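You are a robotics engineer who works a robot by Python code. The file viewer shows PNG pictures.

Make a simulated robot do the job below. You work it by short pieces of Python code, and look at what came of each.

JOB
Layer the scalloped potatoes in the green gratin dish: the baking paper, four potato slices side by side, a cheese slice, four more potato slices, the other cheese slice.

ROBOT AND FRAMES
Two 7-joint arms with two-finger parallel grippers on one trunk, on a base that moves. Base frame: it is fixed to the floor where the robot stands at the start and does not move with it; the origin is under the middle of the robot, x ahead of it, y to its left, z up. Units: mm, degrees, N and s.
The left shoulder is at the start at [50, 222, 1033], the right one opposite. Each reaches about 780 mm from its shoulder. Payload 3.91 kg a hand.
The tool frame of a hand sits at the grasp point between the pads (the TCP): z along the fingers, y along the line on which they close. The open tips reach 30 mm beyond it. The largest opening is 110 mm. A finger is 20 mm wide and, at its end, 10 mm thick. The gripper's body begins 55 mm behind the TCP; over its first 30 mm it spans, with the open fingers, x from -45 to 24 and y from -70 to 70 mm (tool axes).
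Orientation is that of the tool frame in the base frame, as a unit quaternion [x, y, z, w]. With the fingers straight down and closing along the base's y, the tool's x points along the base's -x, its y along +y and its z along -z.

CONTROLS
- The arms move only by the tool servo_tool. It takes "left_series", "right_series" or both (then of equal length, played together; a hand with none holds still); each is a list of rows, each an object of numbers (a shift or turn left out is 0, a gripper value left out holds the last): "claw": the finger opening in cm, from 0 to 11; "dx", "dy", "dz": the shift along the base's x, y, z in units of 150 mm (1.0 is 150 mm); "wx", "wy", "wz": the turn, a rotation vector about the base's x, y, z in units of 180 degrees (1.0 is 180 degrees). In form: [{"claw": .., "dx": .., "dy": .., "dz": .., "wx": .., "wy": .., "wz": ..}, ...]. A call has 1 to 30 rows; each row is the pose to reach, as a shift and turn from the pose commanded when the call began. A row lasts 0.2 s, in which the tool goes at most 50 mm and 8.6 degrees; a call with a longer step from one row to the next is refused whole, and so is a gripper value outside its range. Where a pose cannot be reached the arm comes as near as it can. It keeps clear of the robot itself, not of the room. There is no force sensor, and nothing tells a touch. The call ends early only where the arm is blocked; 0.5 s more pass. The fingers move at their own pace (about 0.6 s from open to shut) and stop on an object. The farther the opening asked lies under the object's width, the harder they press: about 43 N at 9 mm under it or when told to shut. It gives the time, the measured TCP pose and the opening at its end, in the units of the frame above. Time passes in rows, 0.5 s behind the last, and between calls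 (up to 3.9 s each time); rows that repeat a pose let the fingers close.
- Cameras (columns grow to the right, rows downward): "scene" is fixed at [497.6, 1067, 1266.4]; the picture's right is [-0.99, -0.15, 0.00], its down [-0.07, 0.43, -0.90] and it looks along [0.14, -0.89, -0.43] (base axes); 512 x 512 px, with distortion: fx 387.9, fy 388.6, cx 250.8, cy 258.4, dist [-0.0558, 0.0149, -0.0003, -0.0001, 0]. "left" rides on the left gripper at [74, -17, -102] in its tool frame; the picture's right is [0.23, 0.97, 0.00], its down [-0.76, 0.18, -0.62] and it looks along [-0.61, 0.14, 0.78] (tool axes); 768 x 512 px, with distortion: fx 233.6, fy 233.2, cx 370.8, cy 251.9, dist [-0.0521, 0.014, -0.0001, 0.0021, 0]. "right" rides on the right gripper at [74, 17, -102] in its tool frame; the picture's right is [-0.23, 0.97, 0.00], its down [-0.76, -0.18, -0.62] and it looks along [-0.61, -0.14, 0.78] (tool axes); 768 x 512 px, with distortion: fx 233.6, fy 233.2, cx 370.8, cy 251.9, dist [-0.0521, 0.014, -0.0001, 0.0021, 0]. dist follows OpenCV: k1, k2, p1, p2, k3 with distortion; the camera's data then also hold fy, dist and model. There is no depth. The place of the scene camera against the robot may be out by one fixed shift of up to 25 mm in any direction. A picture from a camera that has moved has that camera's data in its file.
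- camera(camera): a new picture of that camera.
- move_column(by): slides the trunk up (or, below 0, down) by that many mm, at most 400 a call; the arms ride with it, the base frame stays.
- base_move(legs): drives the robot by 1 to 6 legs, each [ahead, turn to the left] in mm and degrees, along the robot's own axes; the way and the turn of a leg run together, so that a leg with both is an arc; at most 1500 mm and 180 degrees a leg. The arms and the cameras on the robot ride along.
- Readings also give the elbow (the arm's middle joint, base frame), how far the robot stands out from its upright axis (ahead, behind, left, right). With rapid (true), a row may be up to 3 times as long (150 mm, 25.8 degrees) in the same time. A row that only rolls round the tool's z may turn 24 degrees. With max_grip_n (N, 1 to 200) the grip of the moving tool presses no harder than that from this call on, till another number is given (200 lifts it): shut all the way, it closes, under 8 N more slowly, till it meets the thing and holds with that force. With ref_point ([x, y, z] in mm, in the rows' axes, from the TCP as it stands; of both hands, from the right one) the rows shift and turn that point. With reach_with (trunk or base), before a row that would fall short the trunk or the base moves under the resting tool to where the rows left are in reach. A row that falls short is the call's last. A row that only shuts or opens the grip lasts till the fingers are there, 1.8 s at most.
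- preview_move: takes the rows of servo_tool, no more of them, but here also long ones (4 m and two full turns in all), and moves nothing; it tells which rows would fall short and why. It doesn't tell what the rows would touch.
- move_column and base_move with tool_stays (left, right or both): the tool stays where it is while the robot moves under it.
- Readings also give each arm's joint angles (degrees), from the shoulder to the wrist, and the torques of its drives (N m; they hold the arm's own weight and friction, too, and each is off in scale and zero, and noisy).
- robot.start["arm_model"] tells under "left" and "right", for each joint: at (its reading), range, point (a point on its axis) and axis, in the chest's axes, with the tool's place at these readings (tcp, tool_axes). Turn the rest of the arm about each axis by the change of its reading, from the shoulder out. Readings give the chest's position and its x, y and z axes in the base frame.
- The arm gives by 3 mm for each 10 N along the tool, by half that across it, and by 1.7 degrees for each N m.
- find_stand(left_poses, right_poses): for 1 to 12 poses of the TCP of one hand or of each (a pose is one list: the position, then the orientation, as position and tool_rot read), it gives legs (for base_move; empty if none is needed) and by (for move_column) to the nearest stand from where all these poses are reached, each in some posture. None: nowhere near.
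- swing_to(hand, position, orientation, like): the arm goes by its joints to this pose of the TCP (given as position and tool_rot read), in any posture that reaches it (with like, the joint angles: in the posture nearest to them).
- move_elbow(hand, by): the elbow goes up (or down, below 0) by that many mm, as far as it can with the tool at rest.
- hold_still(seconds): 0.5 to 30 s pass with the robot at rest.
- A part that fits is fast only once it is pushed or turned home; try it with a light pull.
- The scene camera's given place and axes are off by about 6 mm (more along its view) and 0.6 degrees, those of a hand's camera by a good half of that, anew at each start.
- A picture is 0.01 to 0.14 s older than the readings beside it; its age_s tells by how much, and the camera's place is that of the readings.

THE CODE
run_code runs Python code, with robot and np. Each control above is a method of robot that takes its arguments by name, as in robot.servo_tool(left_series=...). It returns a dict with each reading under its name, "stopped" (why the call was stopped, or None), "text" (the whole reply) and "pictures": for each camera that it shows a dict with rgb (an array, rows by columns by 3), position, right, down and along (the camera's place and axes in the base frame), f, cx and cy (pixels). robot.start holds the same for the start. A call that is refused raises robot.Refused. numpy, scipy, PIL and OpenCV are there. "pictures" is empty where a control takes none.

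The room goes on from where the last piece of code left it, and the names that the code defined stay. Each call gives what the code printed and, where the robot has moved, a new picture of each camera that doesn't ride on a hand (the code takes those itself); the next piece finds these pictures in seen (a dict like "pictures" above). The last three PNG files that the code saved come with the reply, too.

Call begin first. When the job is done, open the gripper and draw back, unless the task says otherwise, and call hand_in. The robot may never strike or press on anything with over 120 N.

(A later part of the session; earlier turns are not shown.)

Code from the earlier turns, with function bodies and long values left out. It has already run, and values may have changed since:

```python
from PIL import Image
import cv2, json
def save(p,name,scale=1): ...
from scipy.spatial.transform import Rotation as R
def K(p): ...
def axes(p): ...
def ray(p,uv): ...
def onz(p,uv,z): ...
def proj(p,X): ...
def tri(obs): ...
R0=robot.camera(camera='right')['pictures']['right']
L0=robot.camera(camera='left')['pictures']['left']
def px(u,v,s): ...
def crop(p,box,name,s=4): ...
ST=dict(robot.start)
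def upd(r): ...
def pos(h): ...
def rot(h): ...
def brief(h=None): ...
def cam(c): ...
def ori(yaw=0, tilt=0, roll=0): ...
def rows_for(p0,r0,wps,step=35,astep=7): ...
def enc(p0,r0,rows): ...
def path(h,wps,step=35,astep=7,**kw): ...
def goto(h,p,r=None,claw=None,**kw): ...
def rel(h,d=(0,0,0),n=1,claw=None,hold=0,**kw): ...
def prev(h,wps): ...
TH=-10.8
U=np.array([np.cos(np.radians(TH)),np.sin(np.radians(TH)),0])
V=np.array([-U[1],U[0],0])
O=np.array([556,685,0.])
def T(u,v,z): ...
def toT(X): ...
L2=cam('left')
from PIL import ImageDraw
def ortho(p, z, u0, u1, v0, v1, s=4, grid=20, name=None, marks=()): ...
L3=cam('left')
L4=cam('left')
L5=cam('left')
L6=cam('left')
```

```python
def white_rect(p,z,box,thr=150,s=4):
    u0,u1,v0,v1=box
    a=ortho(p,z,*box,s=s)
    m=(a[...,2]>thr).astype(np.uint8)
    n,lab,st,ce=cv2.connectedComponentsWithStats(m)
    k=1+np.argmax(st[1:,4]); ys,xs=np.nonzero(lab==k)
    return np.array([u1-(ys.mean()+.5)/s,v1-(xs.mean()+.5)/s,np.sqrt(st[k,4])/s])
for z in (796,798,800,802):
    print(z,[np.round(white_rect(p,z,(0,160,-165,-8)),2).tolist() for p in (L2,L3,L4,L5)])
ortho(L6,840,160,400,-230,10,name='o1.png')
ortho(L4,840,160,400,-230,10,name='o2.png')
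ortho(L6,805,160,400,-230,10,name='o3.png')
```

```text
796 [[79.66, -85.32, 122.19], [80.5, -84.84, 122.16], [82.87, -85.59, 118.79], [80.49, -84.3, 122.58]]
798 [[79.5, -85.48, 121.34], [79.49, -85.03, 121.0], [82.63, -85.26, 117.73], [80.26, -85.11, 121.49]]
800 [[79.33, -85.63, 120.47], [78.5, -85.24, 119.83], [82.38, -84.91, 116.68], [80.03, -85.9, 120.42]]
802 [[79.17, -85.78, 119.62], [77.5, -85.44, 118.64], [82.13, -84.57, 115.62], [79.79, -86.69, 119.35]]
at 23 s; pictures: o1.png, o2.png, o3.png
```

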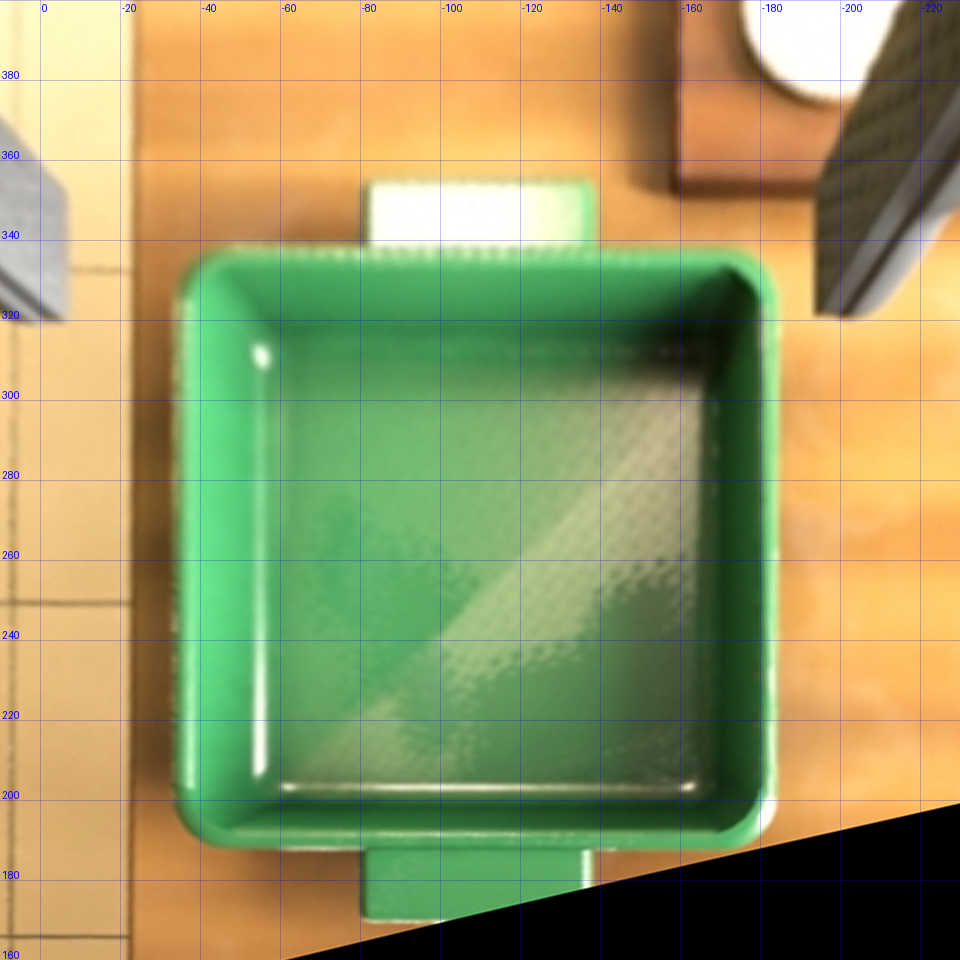

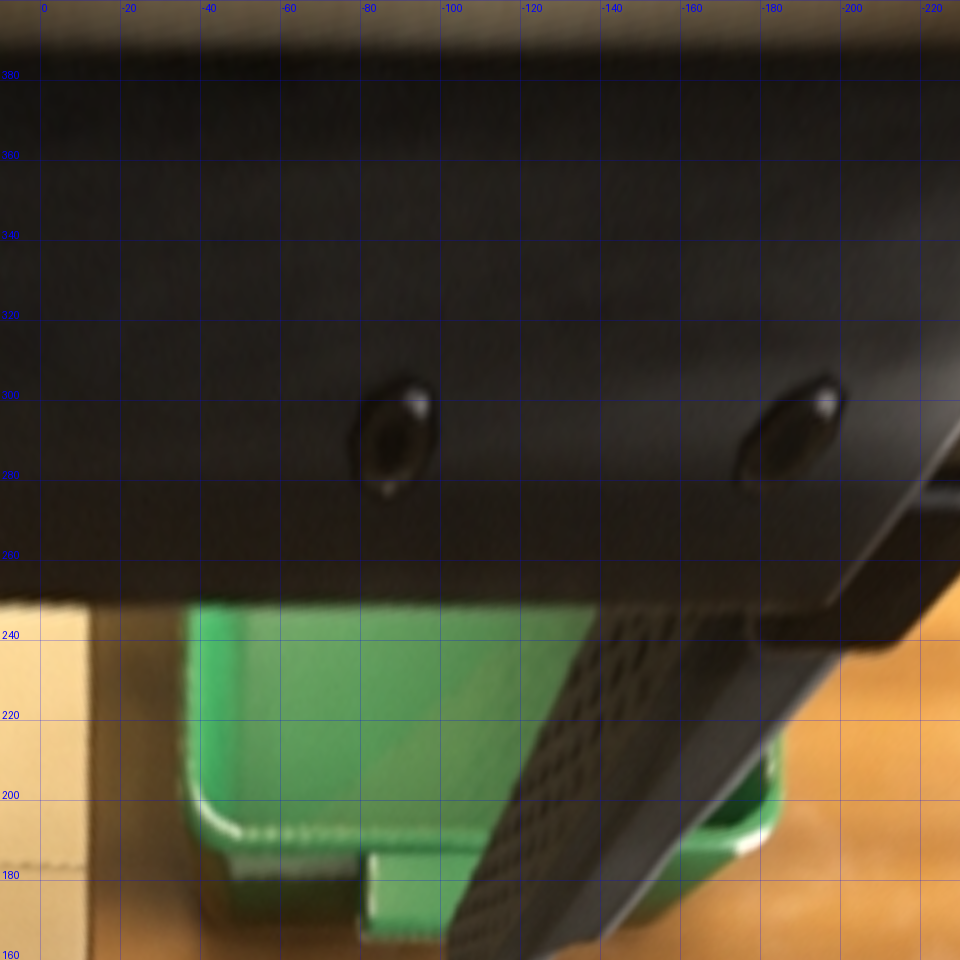

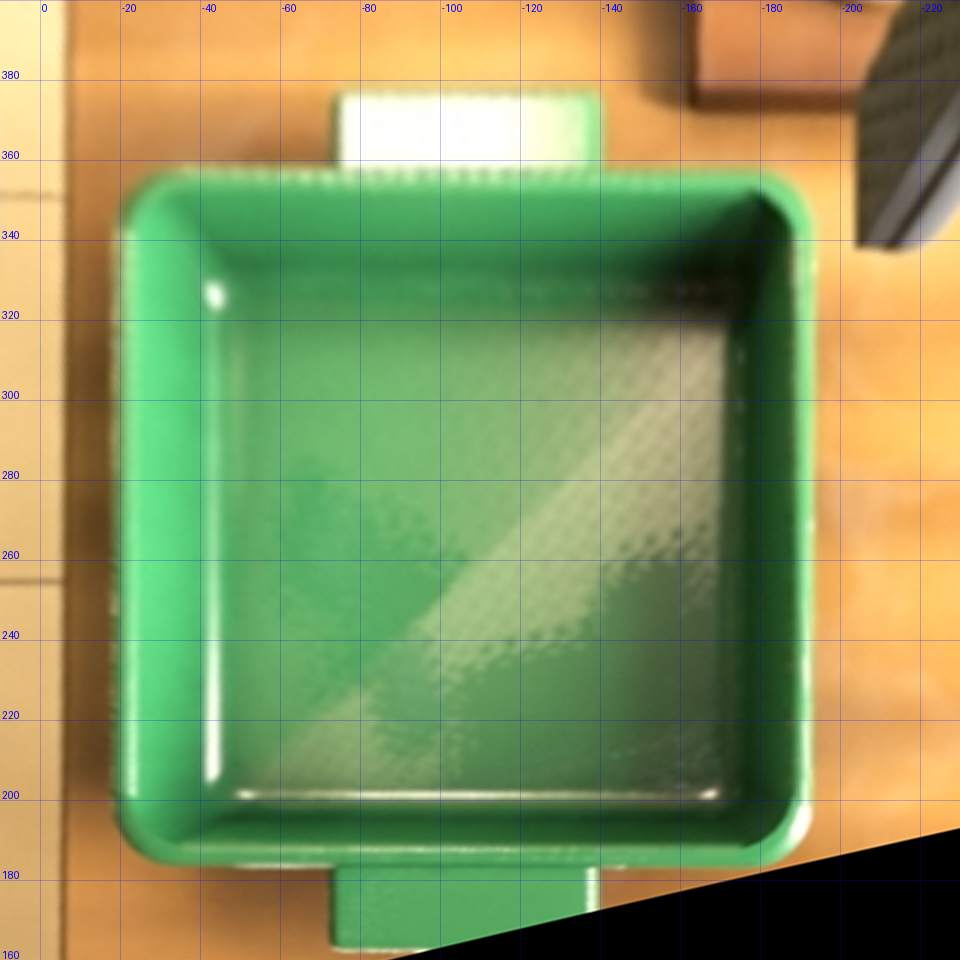

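```python
AM=robot.start['arm_model']
def fk(h,q=None):
    m=AM[h]; q=np.array(ST[h+'_joint angles'] if q is None else q,float)
    Rm=np.eye(3);t=np.zeros(3);P=[];A=[]
    for i in range(7):
        p=np.array(m['point'][i]);a=np.array(m['axis'][i]);a=a/np.linalg.norm(a)
        P.append(Rm@p+t);A.append(Rm@a)
        Ri=R.from_rotvec(a*np.radians(q[i]-m['at'][i])).as_matrix()
        t=Rm@(p-Ri@p)+t;Rm=Rm@Ri
    tcp=Rm@np.array(m['tcp'])+t
    C=np.array(ST['chest axes']).T;c=np.array(ST['chest position'])
    J=np.array([C@np.cross(A[i],tcp-P[i]) for i in range(7)])/1000
    return C@tcp+c,J,[C@p+c for p in P]
def tq(h): return np.array(ST[h+'_joint torques'])
def probe(h,n,dz=-1,**kw):
    z0=pos(h)[2];t0=tq(h)
    for i in range(n):
        rel(h,(0,0,dz),hold=1,**kw)
        J=fk(h)[1];F=np.linalg.lstsq(J,-(tq(h)-t0),rcond=None)[0]
        print('cmd %.1f'%(z0+dz*(i+1)),np.round(toT(pos(h)),1),'F',F,np.round(tq(h),2).tolist(),ST['chest position'][2])
path('left',[(T(120,-85,940),ori(TH),50),(T(79.5,-85.5,860),ori(TH),50)])
goto('left',T(79.5,-85.5,838),ori(TH),step=10); brief('left'); print(fk('left')[0])
probe('left',9)
L7=cam('left'); save(L7,'l.png',1.5)
```

```text
left [618.1 586.9 837.4] w 50.0 z [0.004, -0.002, -1.0] y [0.195, 0.981, -0.002] q [-48.2, 116.1, 42.3, 136.7, -84.6, 71.5, -115.8] el [529.2, 847.5, 1116.7]
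base [273.2, 400.9, -10.9] chest [272.9, 403.8, 1033.4] stopped None t 25.8
[616.7 587.  838.7]
cmd 836.4 [ 77.7 -84.1 837.8] F [-1.1  2.5  3.9] [6.56, 4.34, 4.93, -0.63, -0.07, -0.09, 0.07] 1033.4
cmd 835.4 [ 78.5 -83.7 836.7] F [-1.1  2.4  3.7] [6.63, 4.34, 4.95, -0.63, -0.06, -0.1, 0.07] 1033.4
cmd 834.4 [ 78.5 -83.7 836.7] F [-0.6  1.   1.4] [7.22, 3.96, 4.99, -0.66, 0.03, -0.02, 0.03] 1033.4
cmd 833.4 [ 77.9 -85.1 836.3] F [-0.9  1.2  3.6] [6.62, 3.31, 4.79, -0.64, -0.07, -0.13, 0.04] 1034.2
cmd 832.4 [ 78.6 -83.1 834.1] F [-0.3  1.4  3.4] [6.54, 3.43, 4.77, -0.39, -0.03, -0.08, 0.01] 1034.2
cmd 831.4 [ 77.9 -83.8 832.2] F [-1.2  2.3  3.5] [6.71, 4.24, 5.01, -0.71, -0.07, -0.09, 0.06] 1034.2
cmd 830.4 [ 77.2 -83.5 831.4] F [-0.1  1.2  0.3] [7.38, 4.22, 5.24, -0.51, 0.08, 0.06, 0.04] 1033.7
cmd 829.4 [ 78.7 -84.2 831.4] F [-1.   2.3  3.9] [6.62, 4.4, 4.85, -0.63, -0.04, -0.1, 0.07] 1033.7
cmd 828.4 [ 78.6 -84.2 831.3] F [-0.7  1.1  2.2] [6.98, 3.79, 4.93, -0.65, 0.02, -0.02, 0.05] 1033.7
at 31 s; pictures: scene, l.png
```

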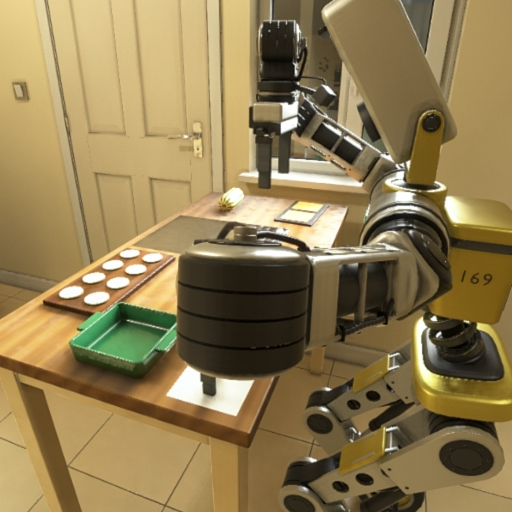

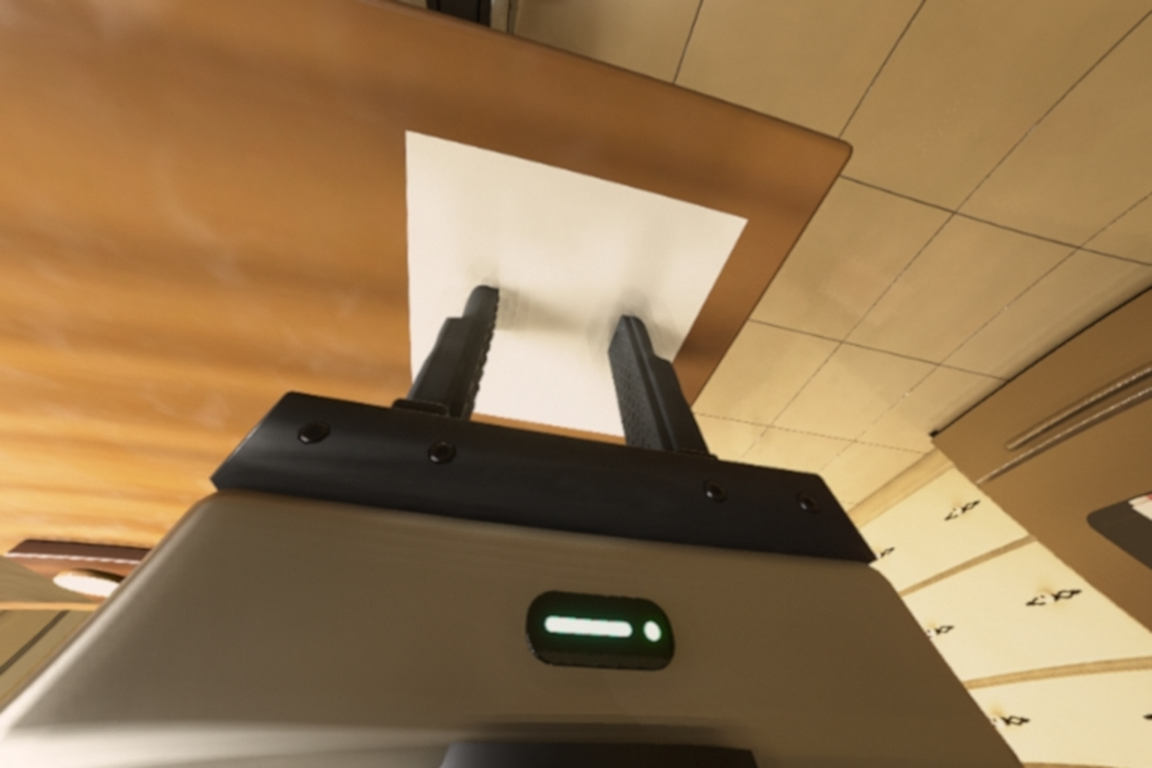

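```python
probe('left',4)
L8=cam('left'); print(white_rect(L8,799,(0,160,-165,-8))); ortho(L8,799,-20,200,-200,20,name='o1.png')
```

```text
cmd 830.3 [ 78.7 -84.2 831.1] F [0.3 0.3 1.4] [6.63, 4.23, 4.52, -0.5, 0.1, -0.01, 0.06] 1033.8
cmd 829.3 [ 78.7 -84.3 831.1] F [-1.4  2.6 10.9] [4.55, 4.18, 3.25, -0.64, -0.12, -0.43, 0.07] 1033.8
cmd 828.3 [ 78.7 -84.3 831.1] F [-0.2  1.3  7.5] [5.27, 3.84, 3.44, -0.35, -0.02, -0.31, 0.02] 1033.8
cmd 827.3 [ 78.7 -84.2 831.1] F [-0.2 -0.9  9.1] [4.92, 3.85, 2.53, -0.51, -0.07, 0.01, 0.01] 1033.8
[ 73.6 -86.9 105. ]
at 33 s; pictures: scene, o1.png
```

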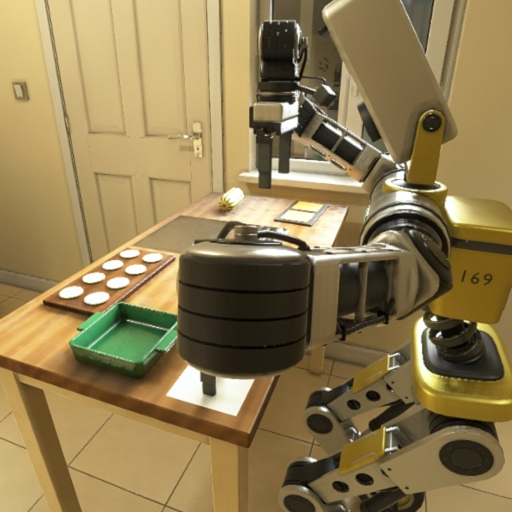

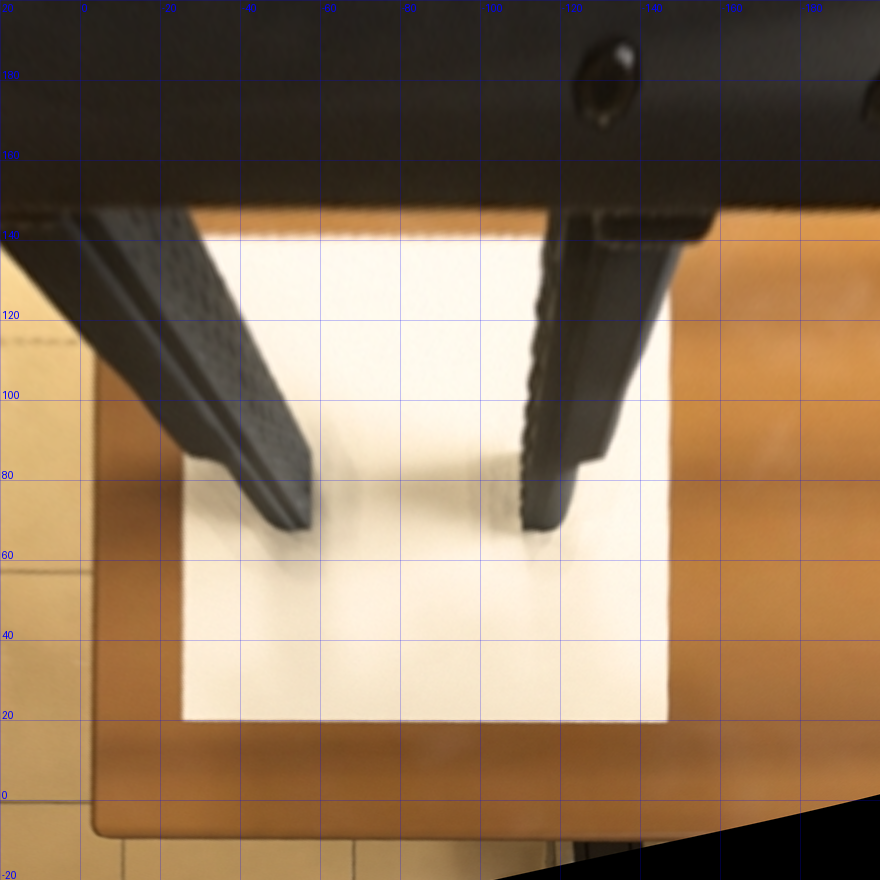

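```python
rel('left',(0,0,1),claw=34,hold=2); brief('left'); print(tq('left'))
L9=cam('left'); crop(L9,(200,50,600,350),'l.png',3)
```

```text
left [617.8 587.8 831.1] w 34.1 z [0.004, -0.0, -1.0] y [0.195, 0.981, 0.0] q [-48.8, 116.6, 40.9, 136.5, -85.9, 70.0, -115.6] el [529.4, 848.1, 1117.2]
base [273.2, 401.0, -10.9] chest [271.8, 403.8, 1033.8] stopped None t 33.4
[ 4.8  3.3  2.6 -0.2  0.  -0.4  0. ]
at 33 s; pictures: scene, l.png
```

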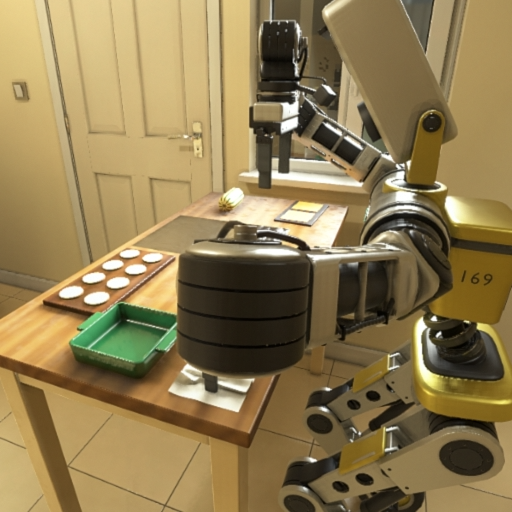

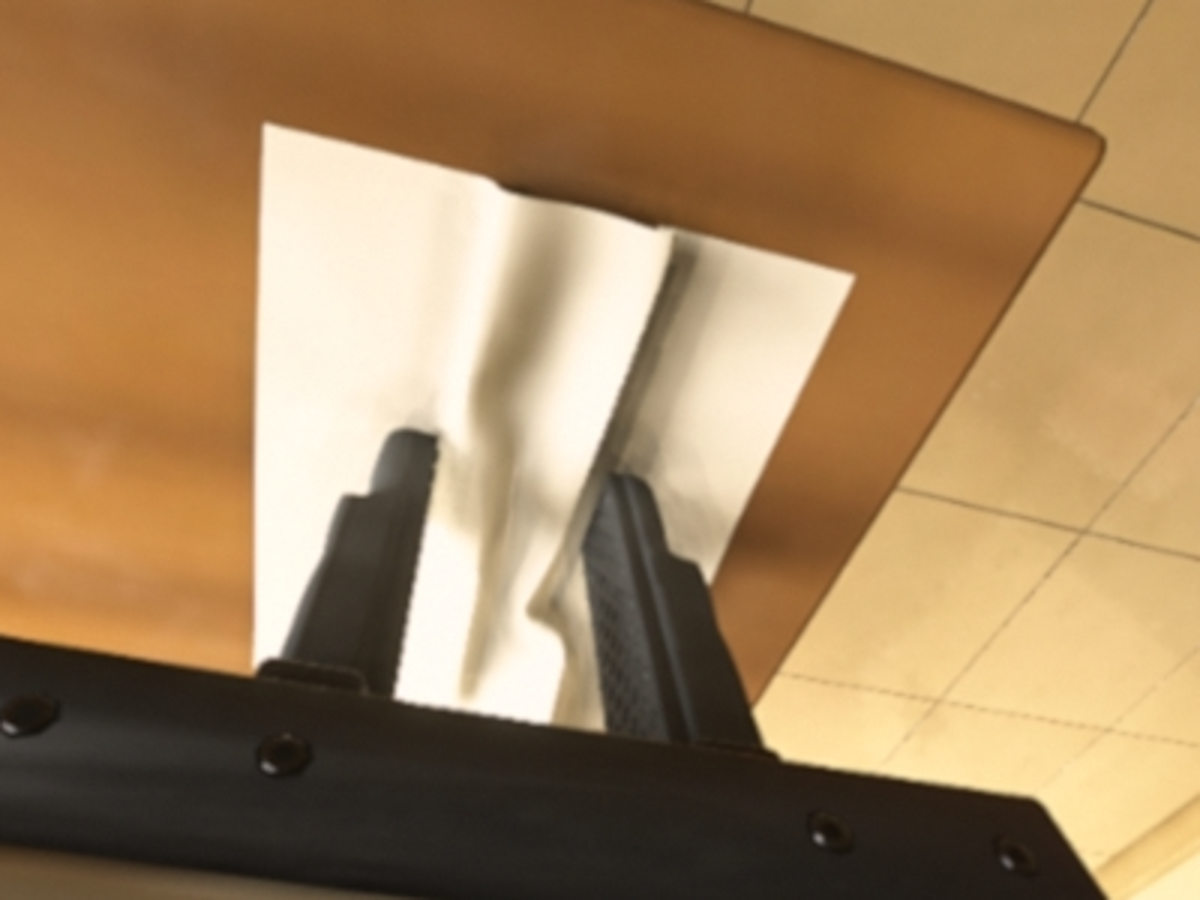

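```python
rel('left',(0,0,0),claw=50,hold=2)
A=cam('left'); crop(A,(200,50,600,350),'a.png',3)
rel('left',(0,0,25),n=3,hold=2); brief('left')
L9=cam('left'); crop(L9,(200,50,600,350),'l.png',3)
```

```text
left [617.8 588.5 849.8] w 50.2 z [0.004, -0.0, -1.0] y [0.197, 0.98, 0.0] q [-45.2, 115.9, 42.1, 136.6, -81.9, 72.9, -117.0] el [521.0, 850.1, 1123.6]
base [273.2, 400.9, -10.9] chest [272.3, 403.9, 1033.7] stopped None t 35.5
at 36 s; pictures: scene, a.png, l.png
```

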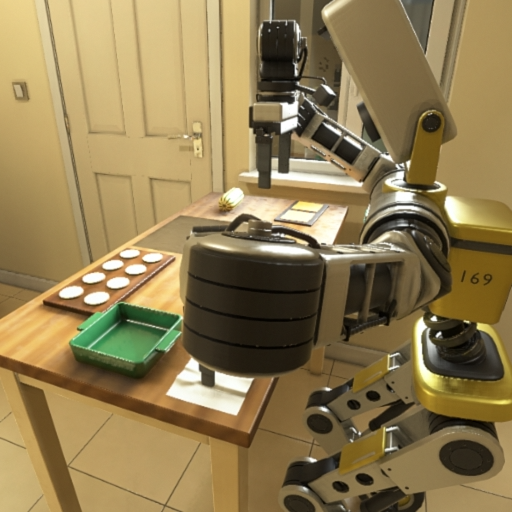

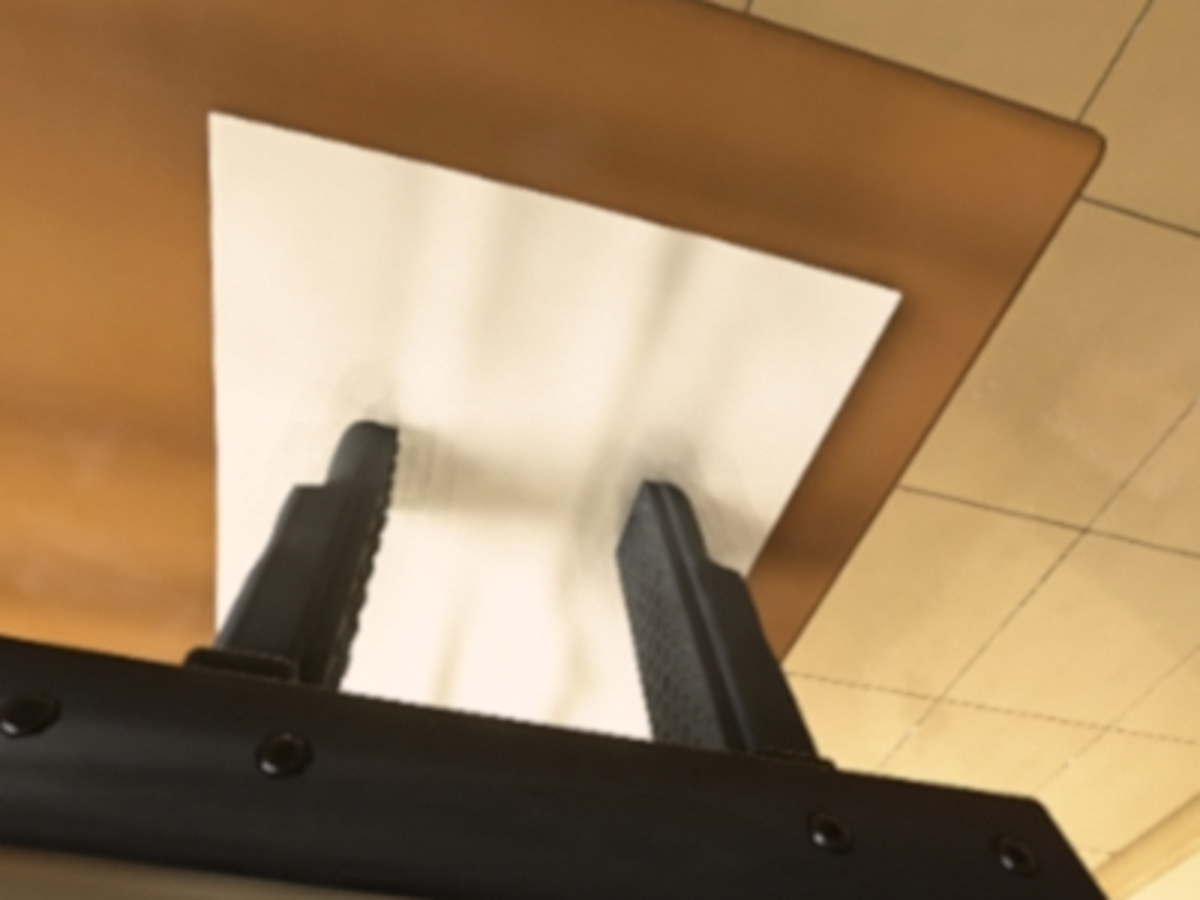

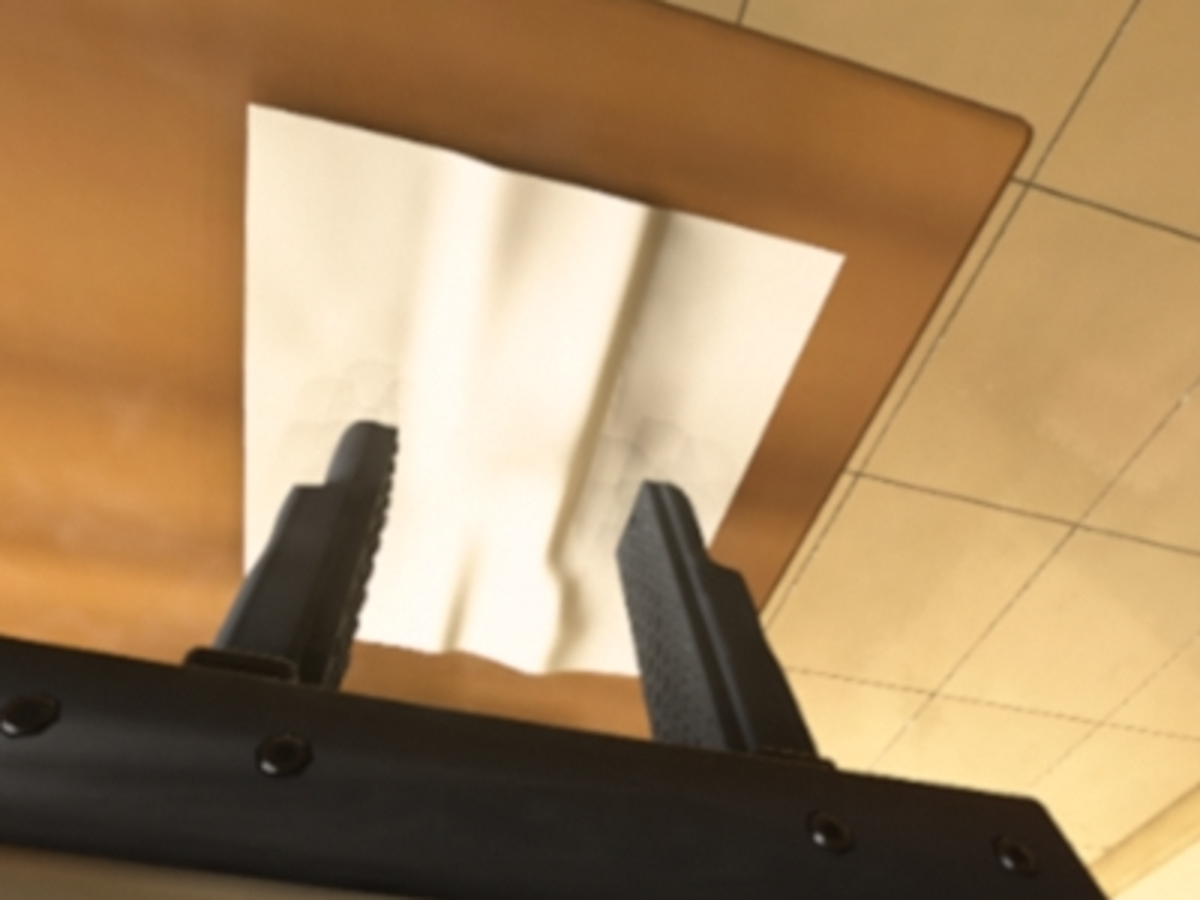

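```python
goto('left',T(79.5,-102,848),ori(TH),step=10); print(toT(pos('left')))
t0=tq('left')
rel('left',(0,0,828.5-pos('left')[2]),n=4,hold=1); print(toT(pos('left')),tq('left'))
rel('left',V*25,n=5,hold=0); print(toT(pos('left')),tq('left'))
A=cam('left'); ortho(A,800.5,-20,200,-160,60,name='o1.png')
```

```text
[  80.  -103.2  850.4]
[  78.5 -103.3  831. ] [ 6.2  3.2  3.4 -0.2  0.  -0.2  0. ]
[ 79.5 -78.5 831. ] [ 5.1  4.   2.7 -0.3 -0.   0.2  0. ]
at 39 s; pictures: scene, o1.png
```

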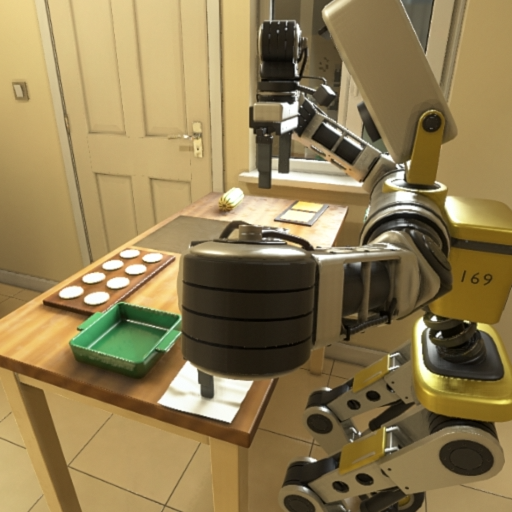

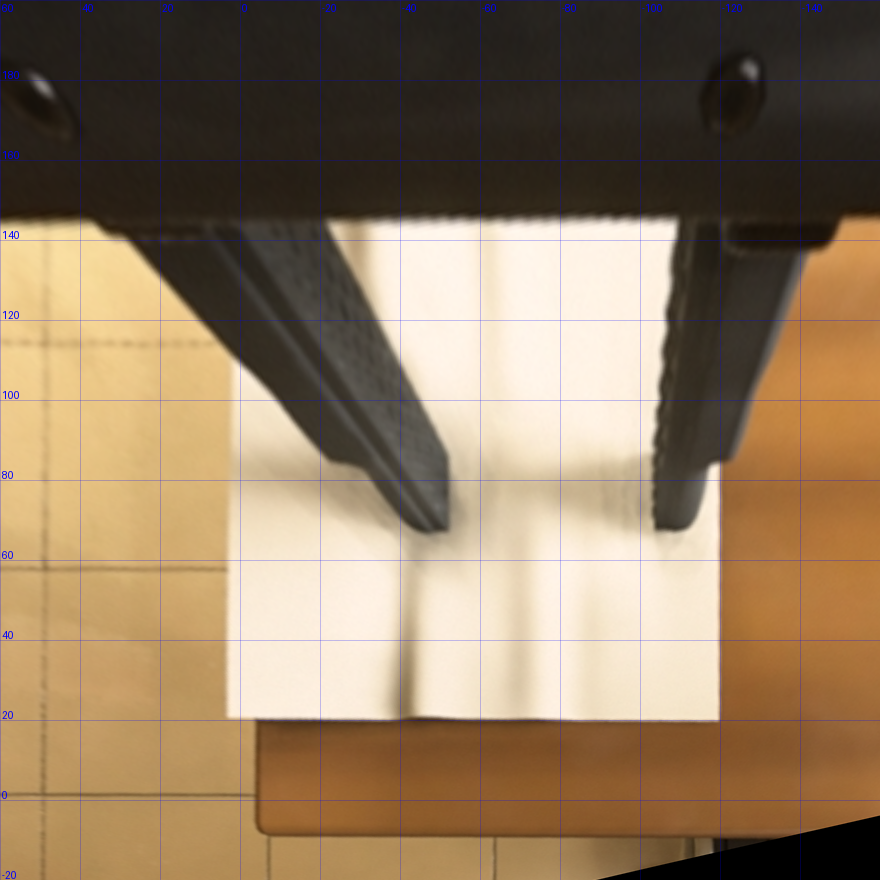

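```python
rel('left',V*25,n=5,hold=0); print(toT(pos('left')),tq('left'))
rel('left',(0,0,30),n=4)
goto('left',T(80,-20,900),ori(TH),claw=110)
A=cam('left'); ortho(A,800.5,-20,200,-160,60,name='o1.png')
for tl in (0,):
    prev('left',[(T(80,120,900),ori(TH,0,-45)),(T(80,120,803),ori(TH,0,-90)),(T(80,40,803),ori(TH,0,-90)),(T(80,40,900),ori(TH,0,-90)),(T(263,-20,900),ori(TH,0,-60)),(T(263,-45,850),ori(TH,0,-35))])
print(ori(TH,0,-90).as_matrix().round(2).tolist())
```

```text
[ 79.  -53.7 831.4] [ 4.9  4.2  3.  -0.3 -0.1  0.2  0. ]
left hand would fall short: row 2, 3 (row 2: joint 6, 7 at its end (1 is at the shoulder); short by 90.0 mm and 41.0 degrees; another posture of the arm reaches the last pose; with reach_with the robot looks for a place from which the rows are in reach)
[[-0.98, 0.0, -0.19], [0.19, 0.0, -0.98], [-0.0, -1.0, -0.0]]
at 42 s; pictures: scene, o1.png
```

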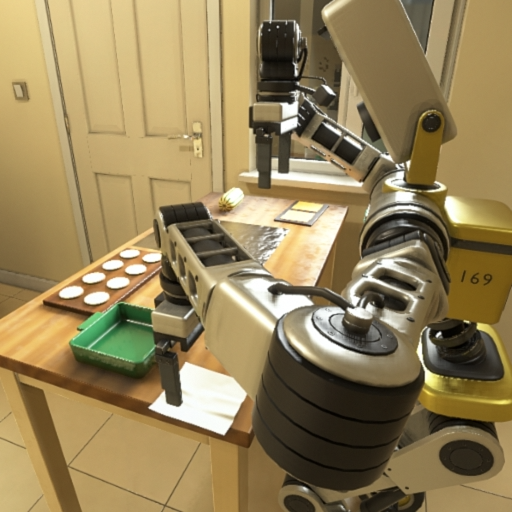

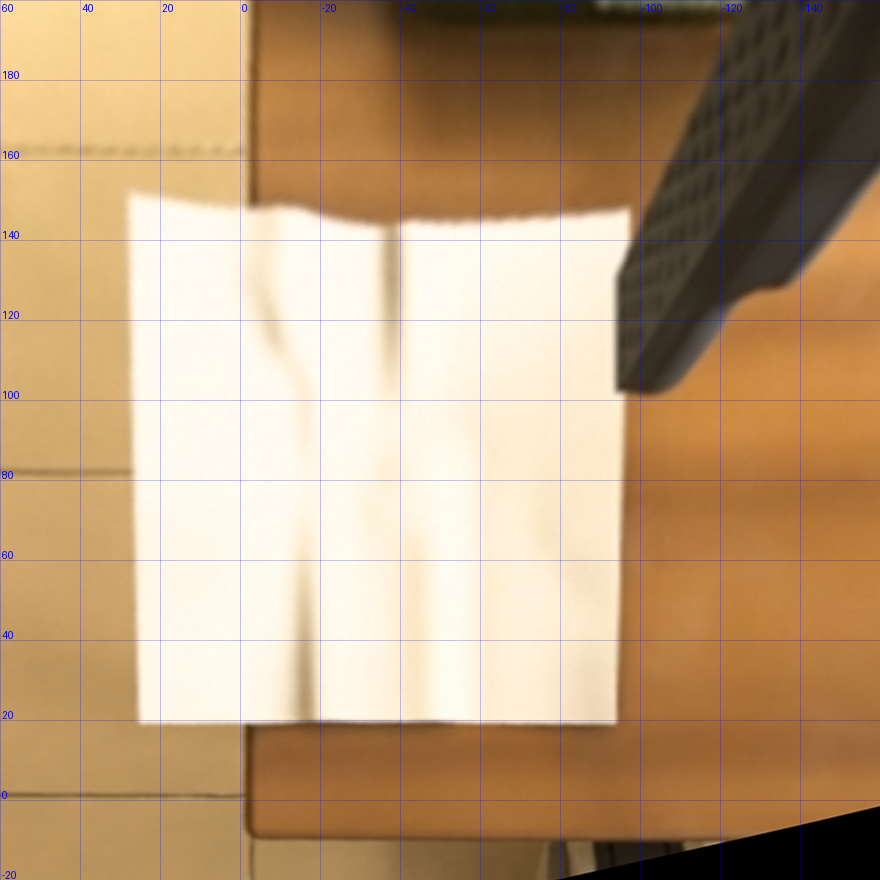

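```python
goto('left',T(60,-40,1080),ori(TH))
r=prev('left',[(T(0,60,1100),ori(TH+90,25))])
goto('left',T(0,60,1100),ori(TH+90,25)); brief()
A=cam('left'); save(A,'l.png',1.5)
ortho(A,0,-1500,1200,-200,1800,s=0.4,grid=200,name='o1.png')
```

```text
every row is in reach
left [ 567.9  742.9 1099.2] w 110.0 z [0.083, 0.419, -0.904] y [-0.983, 0.183, -0.005] q [28.3, 135.8, 5.6, 124.7, -57.7, 105.3, -66.4] el [320.3, 830.1, 1231.4]
right [ 550.9  377.8 1118.5] w 110.1 z [0.002, -0.0, -1.0] y [0.187, 0.982, 0.0] q [116.9, 4.4, -62.5, 92.0, -59.0, 115.3, -78.6] el [537.7, 122.7, 1176.6]
base [273.2, 400.9, -10.9] chest [273.1, 404.6, 1033.5] stopped None t 47.3
at 47 s; pictures: scene, l.png, o1.png
```

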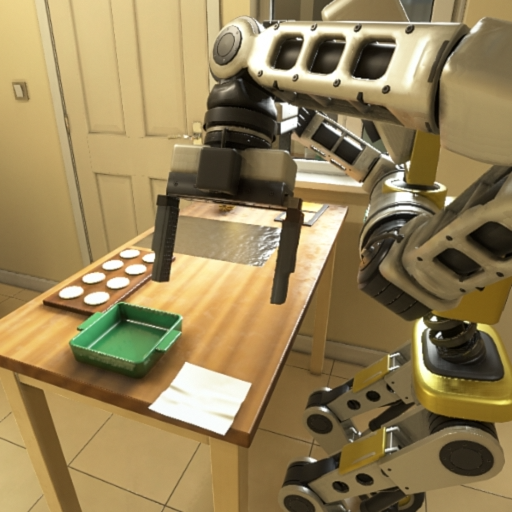

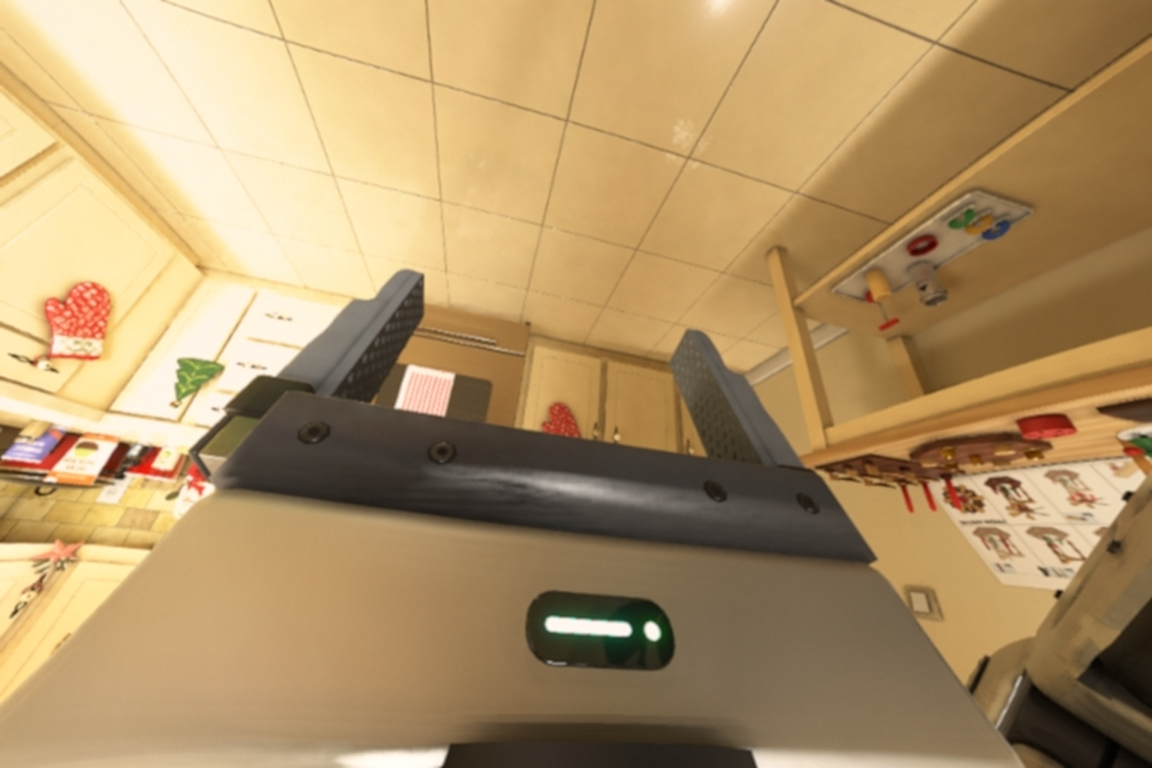

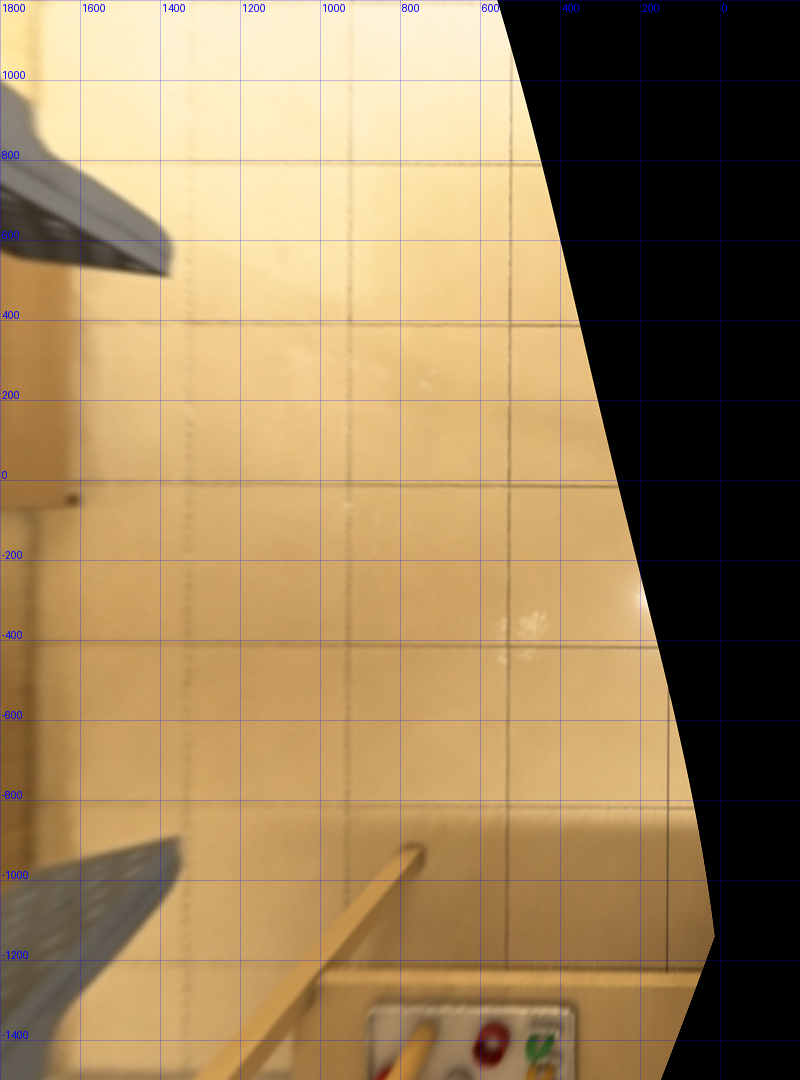

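```python
def hd(): return ST['robot x, y, heading'][2]
def B(x,y,z):
    bx,by,h=ST['robot x, y, heading'];c,s=np.cos(np.radians(h)),np.sin(np.radians(h))
    return np.array([bx+c*x-s*y,by+s*x+c*y,z])
def toB(X):
    bx,by,h=ST['robot x, y, heading'];c,s=np.cos(np.radians(h)),np.sin(np.radians(h))
    d=np.array(X,float)-[bx,by,0]; return np.array([c*d[0]+s*d[1],-s*d[0]+c*d[1],d[2]])
def where():
    b=ST['robot x, y, heading'];print('robot T',toT([b[0],b[1],0])[:2],'rel heading',round(b[2]-TH,1),'out',ST['stands out'],'stopped',ST['stopped'],'chest',ST['chest position'][2])
goto('left',B(330,200,1000),ori(TH))
r=upd(robot.move_elbow(hand='left',by=-250)); print(r['text'][:200]); brief(); where(); print(toB(ST['left_elbow']))
```

```text
clock: 52.8
left_position: [635.8, 537.4, 999.0]
left_tool_rot: [0.094, 0.996, 0.001, -0.003]
left_width: 110.0
left_joint angles: [-65.7, 125.1, 95.2, 121.2, -64.2, 103.8, -109.8]
left_joint torques:
left [635.8 537.4 999. ] w 110.0 z [-0.006, 0.003, -1.0] y [0.187, 0.982, 0.001] q [-65.7, 125.1, 95.2, 121.2, -64.2, 103.8, -109.8] el [576.6, 807.8, 1112.7]
right [ 550.9  378.2 1118.4] w 110.1 z [0.002, -0.0, -1.0] y [0.187, 0.982, 0.0] q [116.7, 4.5, -62.6, 92.3, -59.1, 115.1, -78.5] el [538.9, 118.6, 1175.1]
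base [273.2, 400.9, -10.9] chest [272.0, 403.4, 1033.7] stopped None t 52.8
robot T [-224.6 -332.1] rel heading -0.1 out [377.0, 293.0, 515.0, 293.0] stopped None chest 1033.7
[ 221.   456.9 1112.7]
at 53 s; pictures: scene
```

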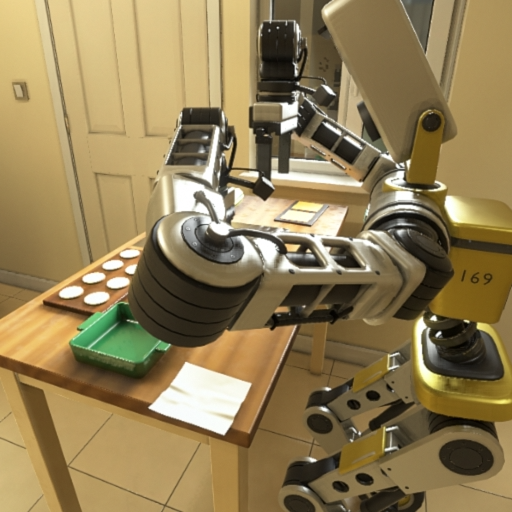

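```python
from scipy.optimize import least_squares
def fkc(h,q):
    m=AM[h];Rm=np.eye(3);t=np.zeros(3);P=[]
    for i in range(7):
        p=np.array(m['point'][i]);a=np.array(m['axis'][i]);a=a/np.linalg.norm(a)
        P.append(Rm@p+t)
        Ri=cv2.Rodrigues(a*np.radians(q[i]-m['at'][i]))[0]
        t=Rm@(p-Ri@p)+t;Rm=Rm@Ri
    return Rm@np.array(m['tcp'])+t,Rm@np.array(m['tool_axes']).T,P
def ik(h,pc,Rc,q0=None,n=12,wl=0.02,seed=0):
    rg=np.array(AM[h]['range']);mid=rg.mean(1);half=(rg[:,1]-rg[:,0])/2
    def f(q):
        p,M,_=fkc(h,q)
        return np.r_[p-pc,300*cv2.Rodrigues(M@Rc.T)[0].ravel(),wl*50*((q-mid)/half)**3]
    rs=np.random.RandomState(seed);out=[]
    for s in ([np.clip(q0,rg[:,0]+.5,rg[:,1]-.5)] if q0 is not None else [mid+half*rs.uniform(-.8,.8,7) for _ in range(n)]):
        r=least_squares(f,s,bounds=(rg[:,0],rg[:,1]),max_nfev=80)
        e=np.linalg.norm(r.fun[:6])
        if (e<2 or q0 is not None) and not any(np.abs(r.x-o[0]).max()<8 for o in out):
            out.append((r.x,float(np.min(np.minimum(r.x-rg[:,0],rg[:,1]-r.x))),fkc(h,r.x)[2][3],e))
    return sorted(out,key=lambda o:-o[1])
def showik(h,pc,r,**kw):
    for q,m,el,e in ik(h,np.array(pc,float),r.as_matrix(),**kw)[:5]: print(h,np.round(q).tolist(),'margin %.0f'%m,'elbow',el,'e %.1f'%e)
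    print()
showik('left',[380,150,30],ori(0))
showik('left',[450,0,-190],ori(0))
showik('right',[450,-200,-230],ori(0,0,0)*R.from_euler('y',0)) 
# right hand level, pointing ahead, closing vertically (y up)
def side(yaw,pitch,yup=True):
    z=np.array([np.cos(np.radians(pitch)),0,-np.sin(np.radians(pitch))]);y=np.array([np.sin(np.radians(pitch)),0,np.cos(np.radians(pitch))])*(1 if yup else -1)
    return R.from_euler('z',yaw,degrees=True)*R.from_matrix(np.array([np.cross(y,z),y,z]).T)
showik('right',[480,-200,-230],side(0,0))
showik('right',[570,-17,-180],side(0,50))
showik('left',[480,0,-230],side(0,0,False))
showik('left',[570,180,-180],side(0,50,False))
```

```text
left [131.0, 39.0, -100.0, 101.0, -55.0, 100.0, -117.0] margin 15 elbow [235.7 392.7 159.5] e 0.0
left [130.0, 39.0, -98.0, 101.0, 124.0, -101.0, 63.0] margin 14 elbow [239.1 393.5 154.6] e 0.0
left [-38.0, 144.0, 66.0, 101.0, -49.0, 92.0, -123.0] margin 3 elbow [210.2 382.2 194.3] e 0.0
left [112.0, 38.0, -74.0, 101.0, 114.0, -114.0, 71.0] margin 1 elbow [277.6 389.7  95.7] e 0.0
left [110.0, 38.0, -73.0, 101.0, -66.0, 115.0, -109.0] margin 0 elbow [279.8 388.7  92.1] e 0.0

left [98.0, 12.0, -100.0, 85.0, -82.0, 82.0, -108.0] margin 33 elbow [342.9 265.6  36.7] e 0.0
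left [94.0, 13.0, -95.0, 85.0, 94.0, -86.0, 72.0] margin 29 elbow [344.3 268.3  16.6] e 0.0

right [92.0, 46.0, -100.0, 101.0, -91.0, 82.0, -125.0] margin 33 elbow [ 271.  -422.5    2.7] e 0.0
right [81.0, 46.0, -86.0, 101.0, 83.0, -89.0, 55.0] margin 26 elbow [ 267.5 -423.7  -32.9] e 0.0
right [-64.0, 144.0, 46.0, 101.0, -72.0, 60.0, -128.0] margin 2 elbow [ 278.6 -386.8   98.1] e 0.0

right [13.0, 46.0, -50.0, 119.0, 128.0, 54.0, 2.0] margin 25 elbow [ 112.6 -426.7 -207.9] e 0.0
right [-5.0, 27.0, -24.0, 119.0, 130.0, 35.0, -20.0] margin 25 elbow [  46.7 -350.4 -269.3] e 0.0
right [-11.0, 1.0, -5.0, 119.0, -18.0, -18.0, 108.0] margin 24 elbow [  10.2 -228.  -295.5] e 0.0
right [-12.0, -1.0, -4.0, 119.0, -12.0, -17.0, 100.0] margin 22 elbow [   9.2 -215.7 -295.4] e 0.0
right [46.0, 54.0, -90.0, 119.0, -47.0, -72.0, -162.0] margin 10 elbow [ 187.5 -451.6 -132.1] e 0.0

right [91.0, 16.0, -97.0, 88.0, -129.0, 73.0, -9.0] margin 35 elbow [ 341.9 -283.2    1.3] e 0.0
right [63.0, 10.0, -60.0, 88.0, 24.0, -91.0, 148.0] margin 24 elbow [ 317.4 -257.3 -127.4] e 0.0
right [50.0, -0.0, -41.0, 88.0, 6.0, -96.0, 132.0] margin 19 elbow [ 286.7 -206.8 -180.8] e 0.0
right [43.0, -10.0, -29.0, 88.0, -7.0, -96.0, 119.0] margin 13 elbow [ 261.  -160.5 -201.6] e 0.0
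right [39.0, -19.0, -20.0, 88.0, -18.0, -93.0, 110.0] margin 4 elbow [ 240.3 -121.1 -206.2] e 0.0

left [17.0, 8.0, -58.0, 102.0, 116.0, 62.0, -16.0] margin 31 elbow [ 146.1  244.9 -281.6] e 0.0
left [-1.0, -9.0, -37.0, 102.0, -76.0, -38.0, 153.0] margin 14 elbow [  61.5  165.1 -292.6] e 0.0
left [-2.0, -10.0, -36.0, 102.0, 103.0, 37.0, -28.0] margin 13 elbow [  56.2  157.9 -291.3] e 0.0
left [11.0, 3.0, -51.0, 102.0, -68.0, -55.0, 160.0] margin 12 elbow [ 118.3  224.2 -290.4] e 0.0
left [60.0, 15.0, -105.0, 102.0, -33.0, -95.0, -167.0] margin 5 elbow [ 300.5  277.9 -152.2] e 0.0

left [87.0, 44.0, -93.0, 102.0, -129.0, 67.0, -23.0] margin 35 elbow [279.  413.1 -11.4] e 0.0
left [50.0, 30.0, -41.0, 102.0, 29.0, -89.0, 131.0] margin 26 elbow [ 260.6  360.9 -159.4] e 0.0
left [68.0, 41.0, -68.0, 102.0, 42.0, -77.0, 146.0] margin 26 elbow [272.  404.3 -81.2] e 0.0
left [38.0, 10.0, -17.0, 102.0, 9.0, -96.0, 109.0] margin 19 elbow [ 245.7  270.  -220.1] e 0.0
left [35.0, -8.0, -1.0, 102.0, -8.0, -97.0, 90.0] margin 15 elbow [ 235.5  181.3 -230.1] e 0.0
at 53 s; pictures: none, as the robot has not moved
```

```python
goto('right',B(370,-130,1100),ori(TH+30))
goto('left',B(380,230,1100),ori(TH))
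showik('left',[370,130,40],ori(-30))
try:
    r=upd(robot.swing_to(hand='left',position=B(380,130,1080).tolist(),orientation=ori(TH-30).as_quat().tolist(),like=[130,25,-95,100,-55,100,-130]))
except robot.Refused as e: print(e)
brief(); where()
```

```text
left [130.0, 36.0, -95.0, 101.0, -55.0, 102.0, -143.0] margin 13 elbow [245.  380.9 160.7] e 0.0
left [114.0, 35.0, -75.0, 101.0, 117.0, -113.0, 44.0] margin 2 elbow [281.7 376.2 107.7] e 0.0
left [-40.0, 146.0, 71.0, 101.0, -48.0, 95.0, -149.0] margin 1 elbow [219.  373.4 193.9] e 0.0
left [-39.0, 146.0, 70.0, 101.0, 132.0, -94.0, 31.0] margin 1 elbow [217.5 372.8 195.6] e 0.0
left [112.0, 34.0, -73.0, 101.0, -64.0, 115.0, -135.0] margin 0 elbow [285.1 374.7 102.4] e 0.0

it found no way there; nothing moved
left [ 689.4  553.6 1099.3] w 110.0 z [0.0, 0.002, -1.0] y [0.191, 0.982, 0.002] q [-42.0, 133.0, 76.0, 97.0, -54.9, 107.7, -128.6] el [549.8, 785.1, 1193.6]
right [ 613.7  203.6 1098.4] w 110.1 z [-0.002, -0.0, -1.0] y [-0.329, 0.944, 0.0] q [128.5, 34.9, -90.0, 96.2, -55.1, 107.5, -143.2] el [447.9, -12.3, 1190.3]
base [273.2, 400.9, -10.9] chest [272.1, 403.4, 1032.3] stopped None t 55.8
robot T [-224.6 -332.1] rel heading -0.1 out [428.0, 293.0, 495.0, 436.0] stopped None chest 1032.3
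at 56 s; pictures: scene
```

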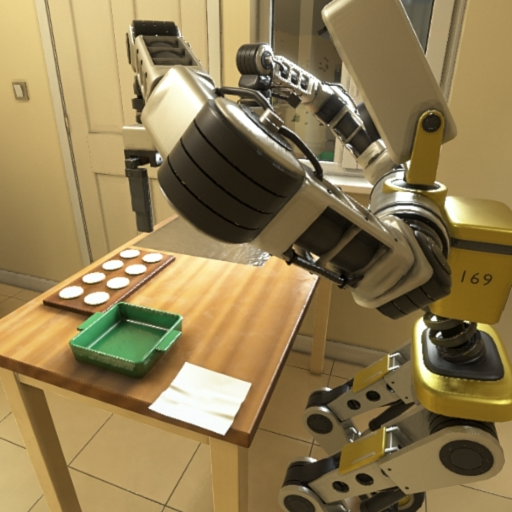

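```python
goto('left',B(340,380,990),ori(TH)); brief('left')
showik('left',[340,380,-43],ori(0))
try:
    r=upd(robot.swing_to(hand='left',position=B(340,380,990).tolist(),orientation=ori(TH).as_quat().tolist(),like=[130,70,-100,110,-65,90,-110]))
except robot.Refused as e: print(e)
brief(); where()
```

```text
left [677.2 711.6 991.1] w 110.0 z [0.004, -0.002, -1.0] y [0.181, 0.983, -0.002] q [-34.3, 100.8, 58.4, 112.0, -72.2, 107.7, -146.7] el [466.5, 886.6, 1086.2]
base [273.2, 400.9, -10.9] chest [272.8, 404.3, 1032.3] stopped None t 57.4
left [-5.0, 112.0, 20.0, 112.0, 115.0, -95.0, 28.0] margin 20 elbow [ 77.9 496.6 113.8] e 0.0
left [147.0, -20.0, 123.0, 112.0, 41.0, 70.0, 114.0] margin 3 elbow [215.  134.2 232.5] e 0.0
left [118.0, 81.0, -91.0, 112.0, -75.0, 113.0, -146.0] margin 2 elbow [110.7 512.6  32. ] e 0.0
left [104.0, 80.0, -75.0, 112.0, -76.0, 115.0, -145.0] margin 0 elbow [116.3 512.3  21.3] e 0.0
left [93.0, -23.0, 63.0, 112.0, 77.0, 115.0, 88.0] margin 0 elbow [330.3 122.2  21.3] e 1.8

left [677.5 711.2 990.2] w 110.0 z [-0.0, -0.002, -1.0] y [0.191, 0.982, -0.002] q [142.6, 79.0, -118.9, 111.8, -72.3, 107.8, -146.8] el [470.2, 886.3, 1085.6]
right [ 613.4  203.5 1098.3] w 110.1 z [-0.002, -0.0, -1.0] y [-0.329, 0.944, 0.0] q [128.9, 34.9, -90.6, 96.3, -54.8, 107.1, -143.4] el [446.4, -15.1, 1194.0]
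base [273.2, 400.9, -10.9] chest [271.7, 404.5, 1035.1] stopped None t 63.5
robot T [-224.6 -332.1] rel heading -0.1 out [421.0, 293.0, 575.0, 436.0] stopped None chest 1035.1
at 64 s; pictures: scene
```

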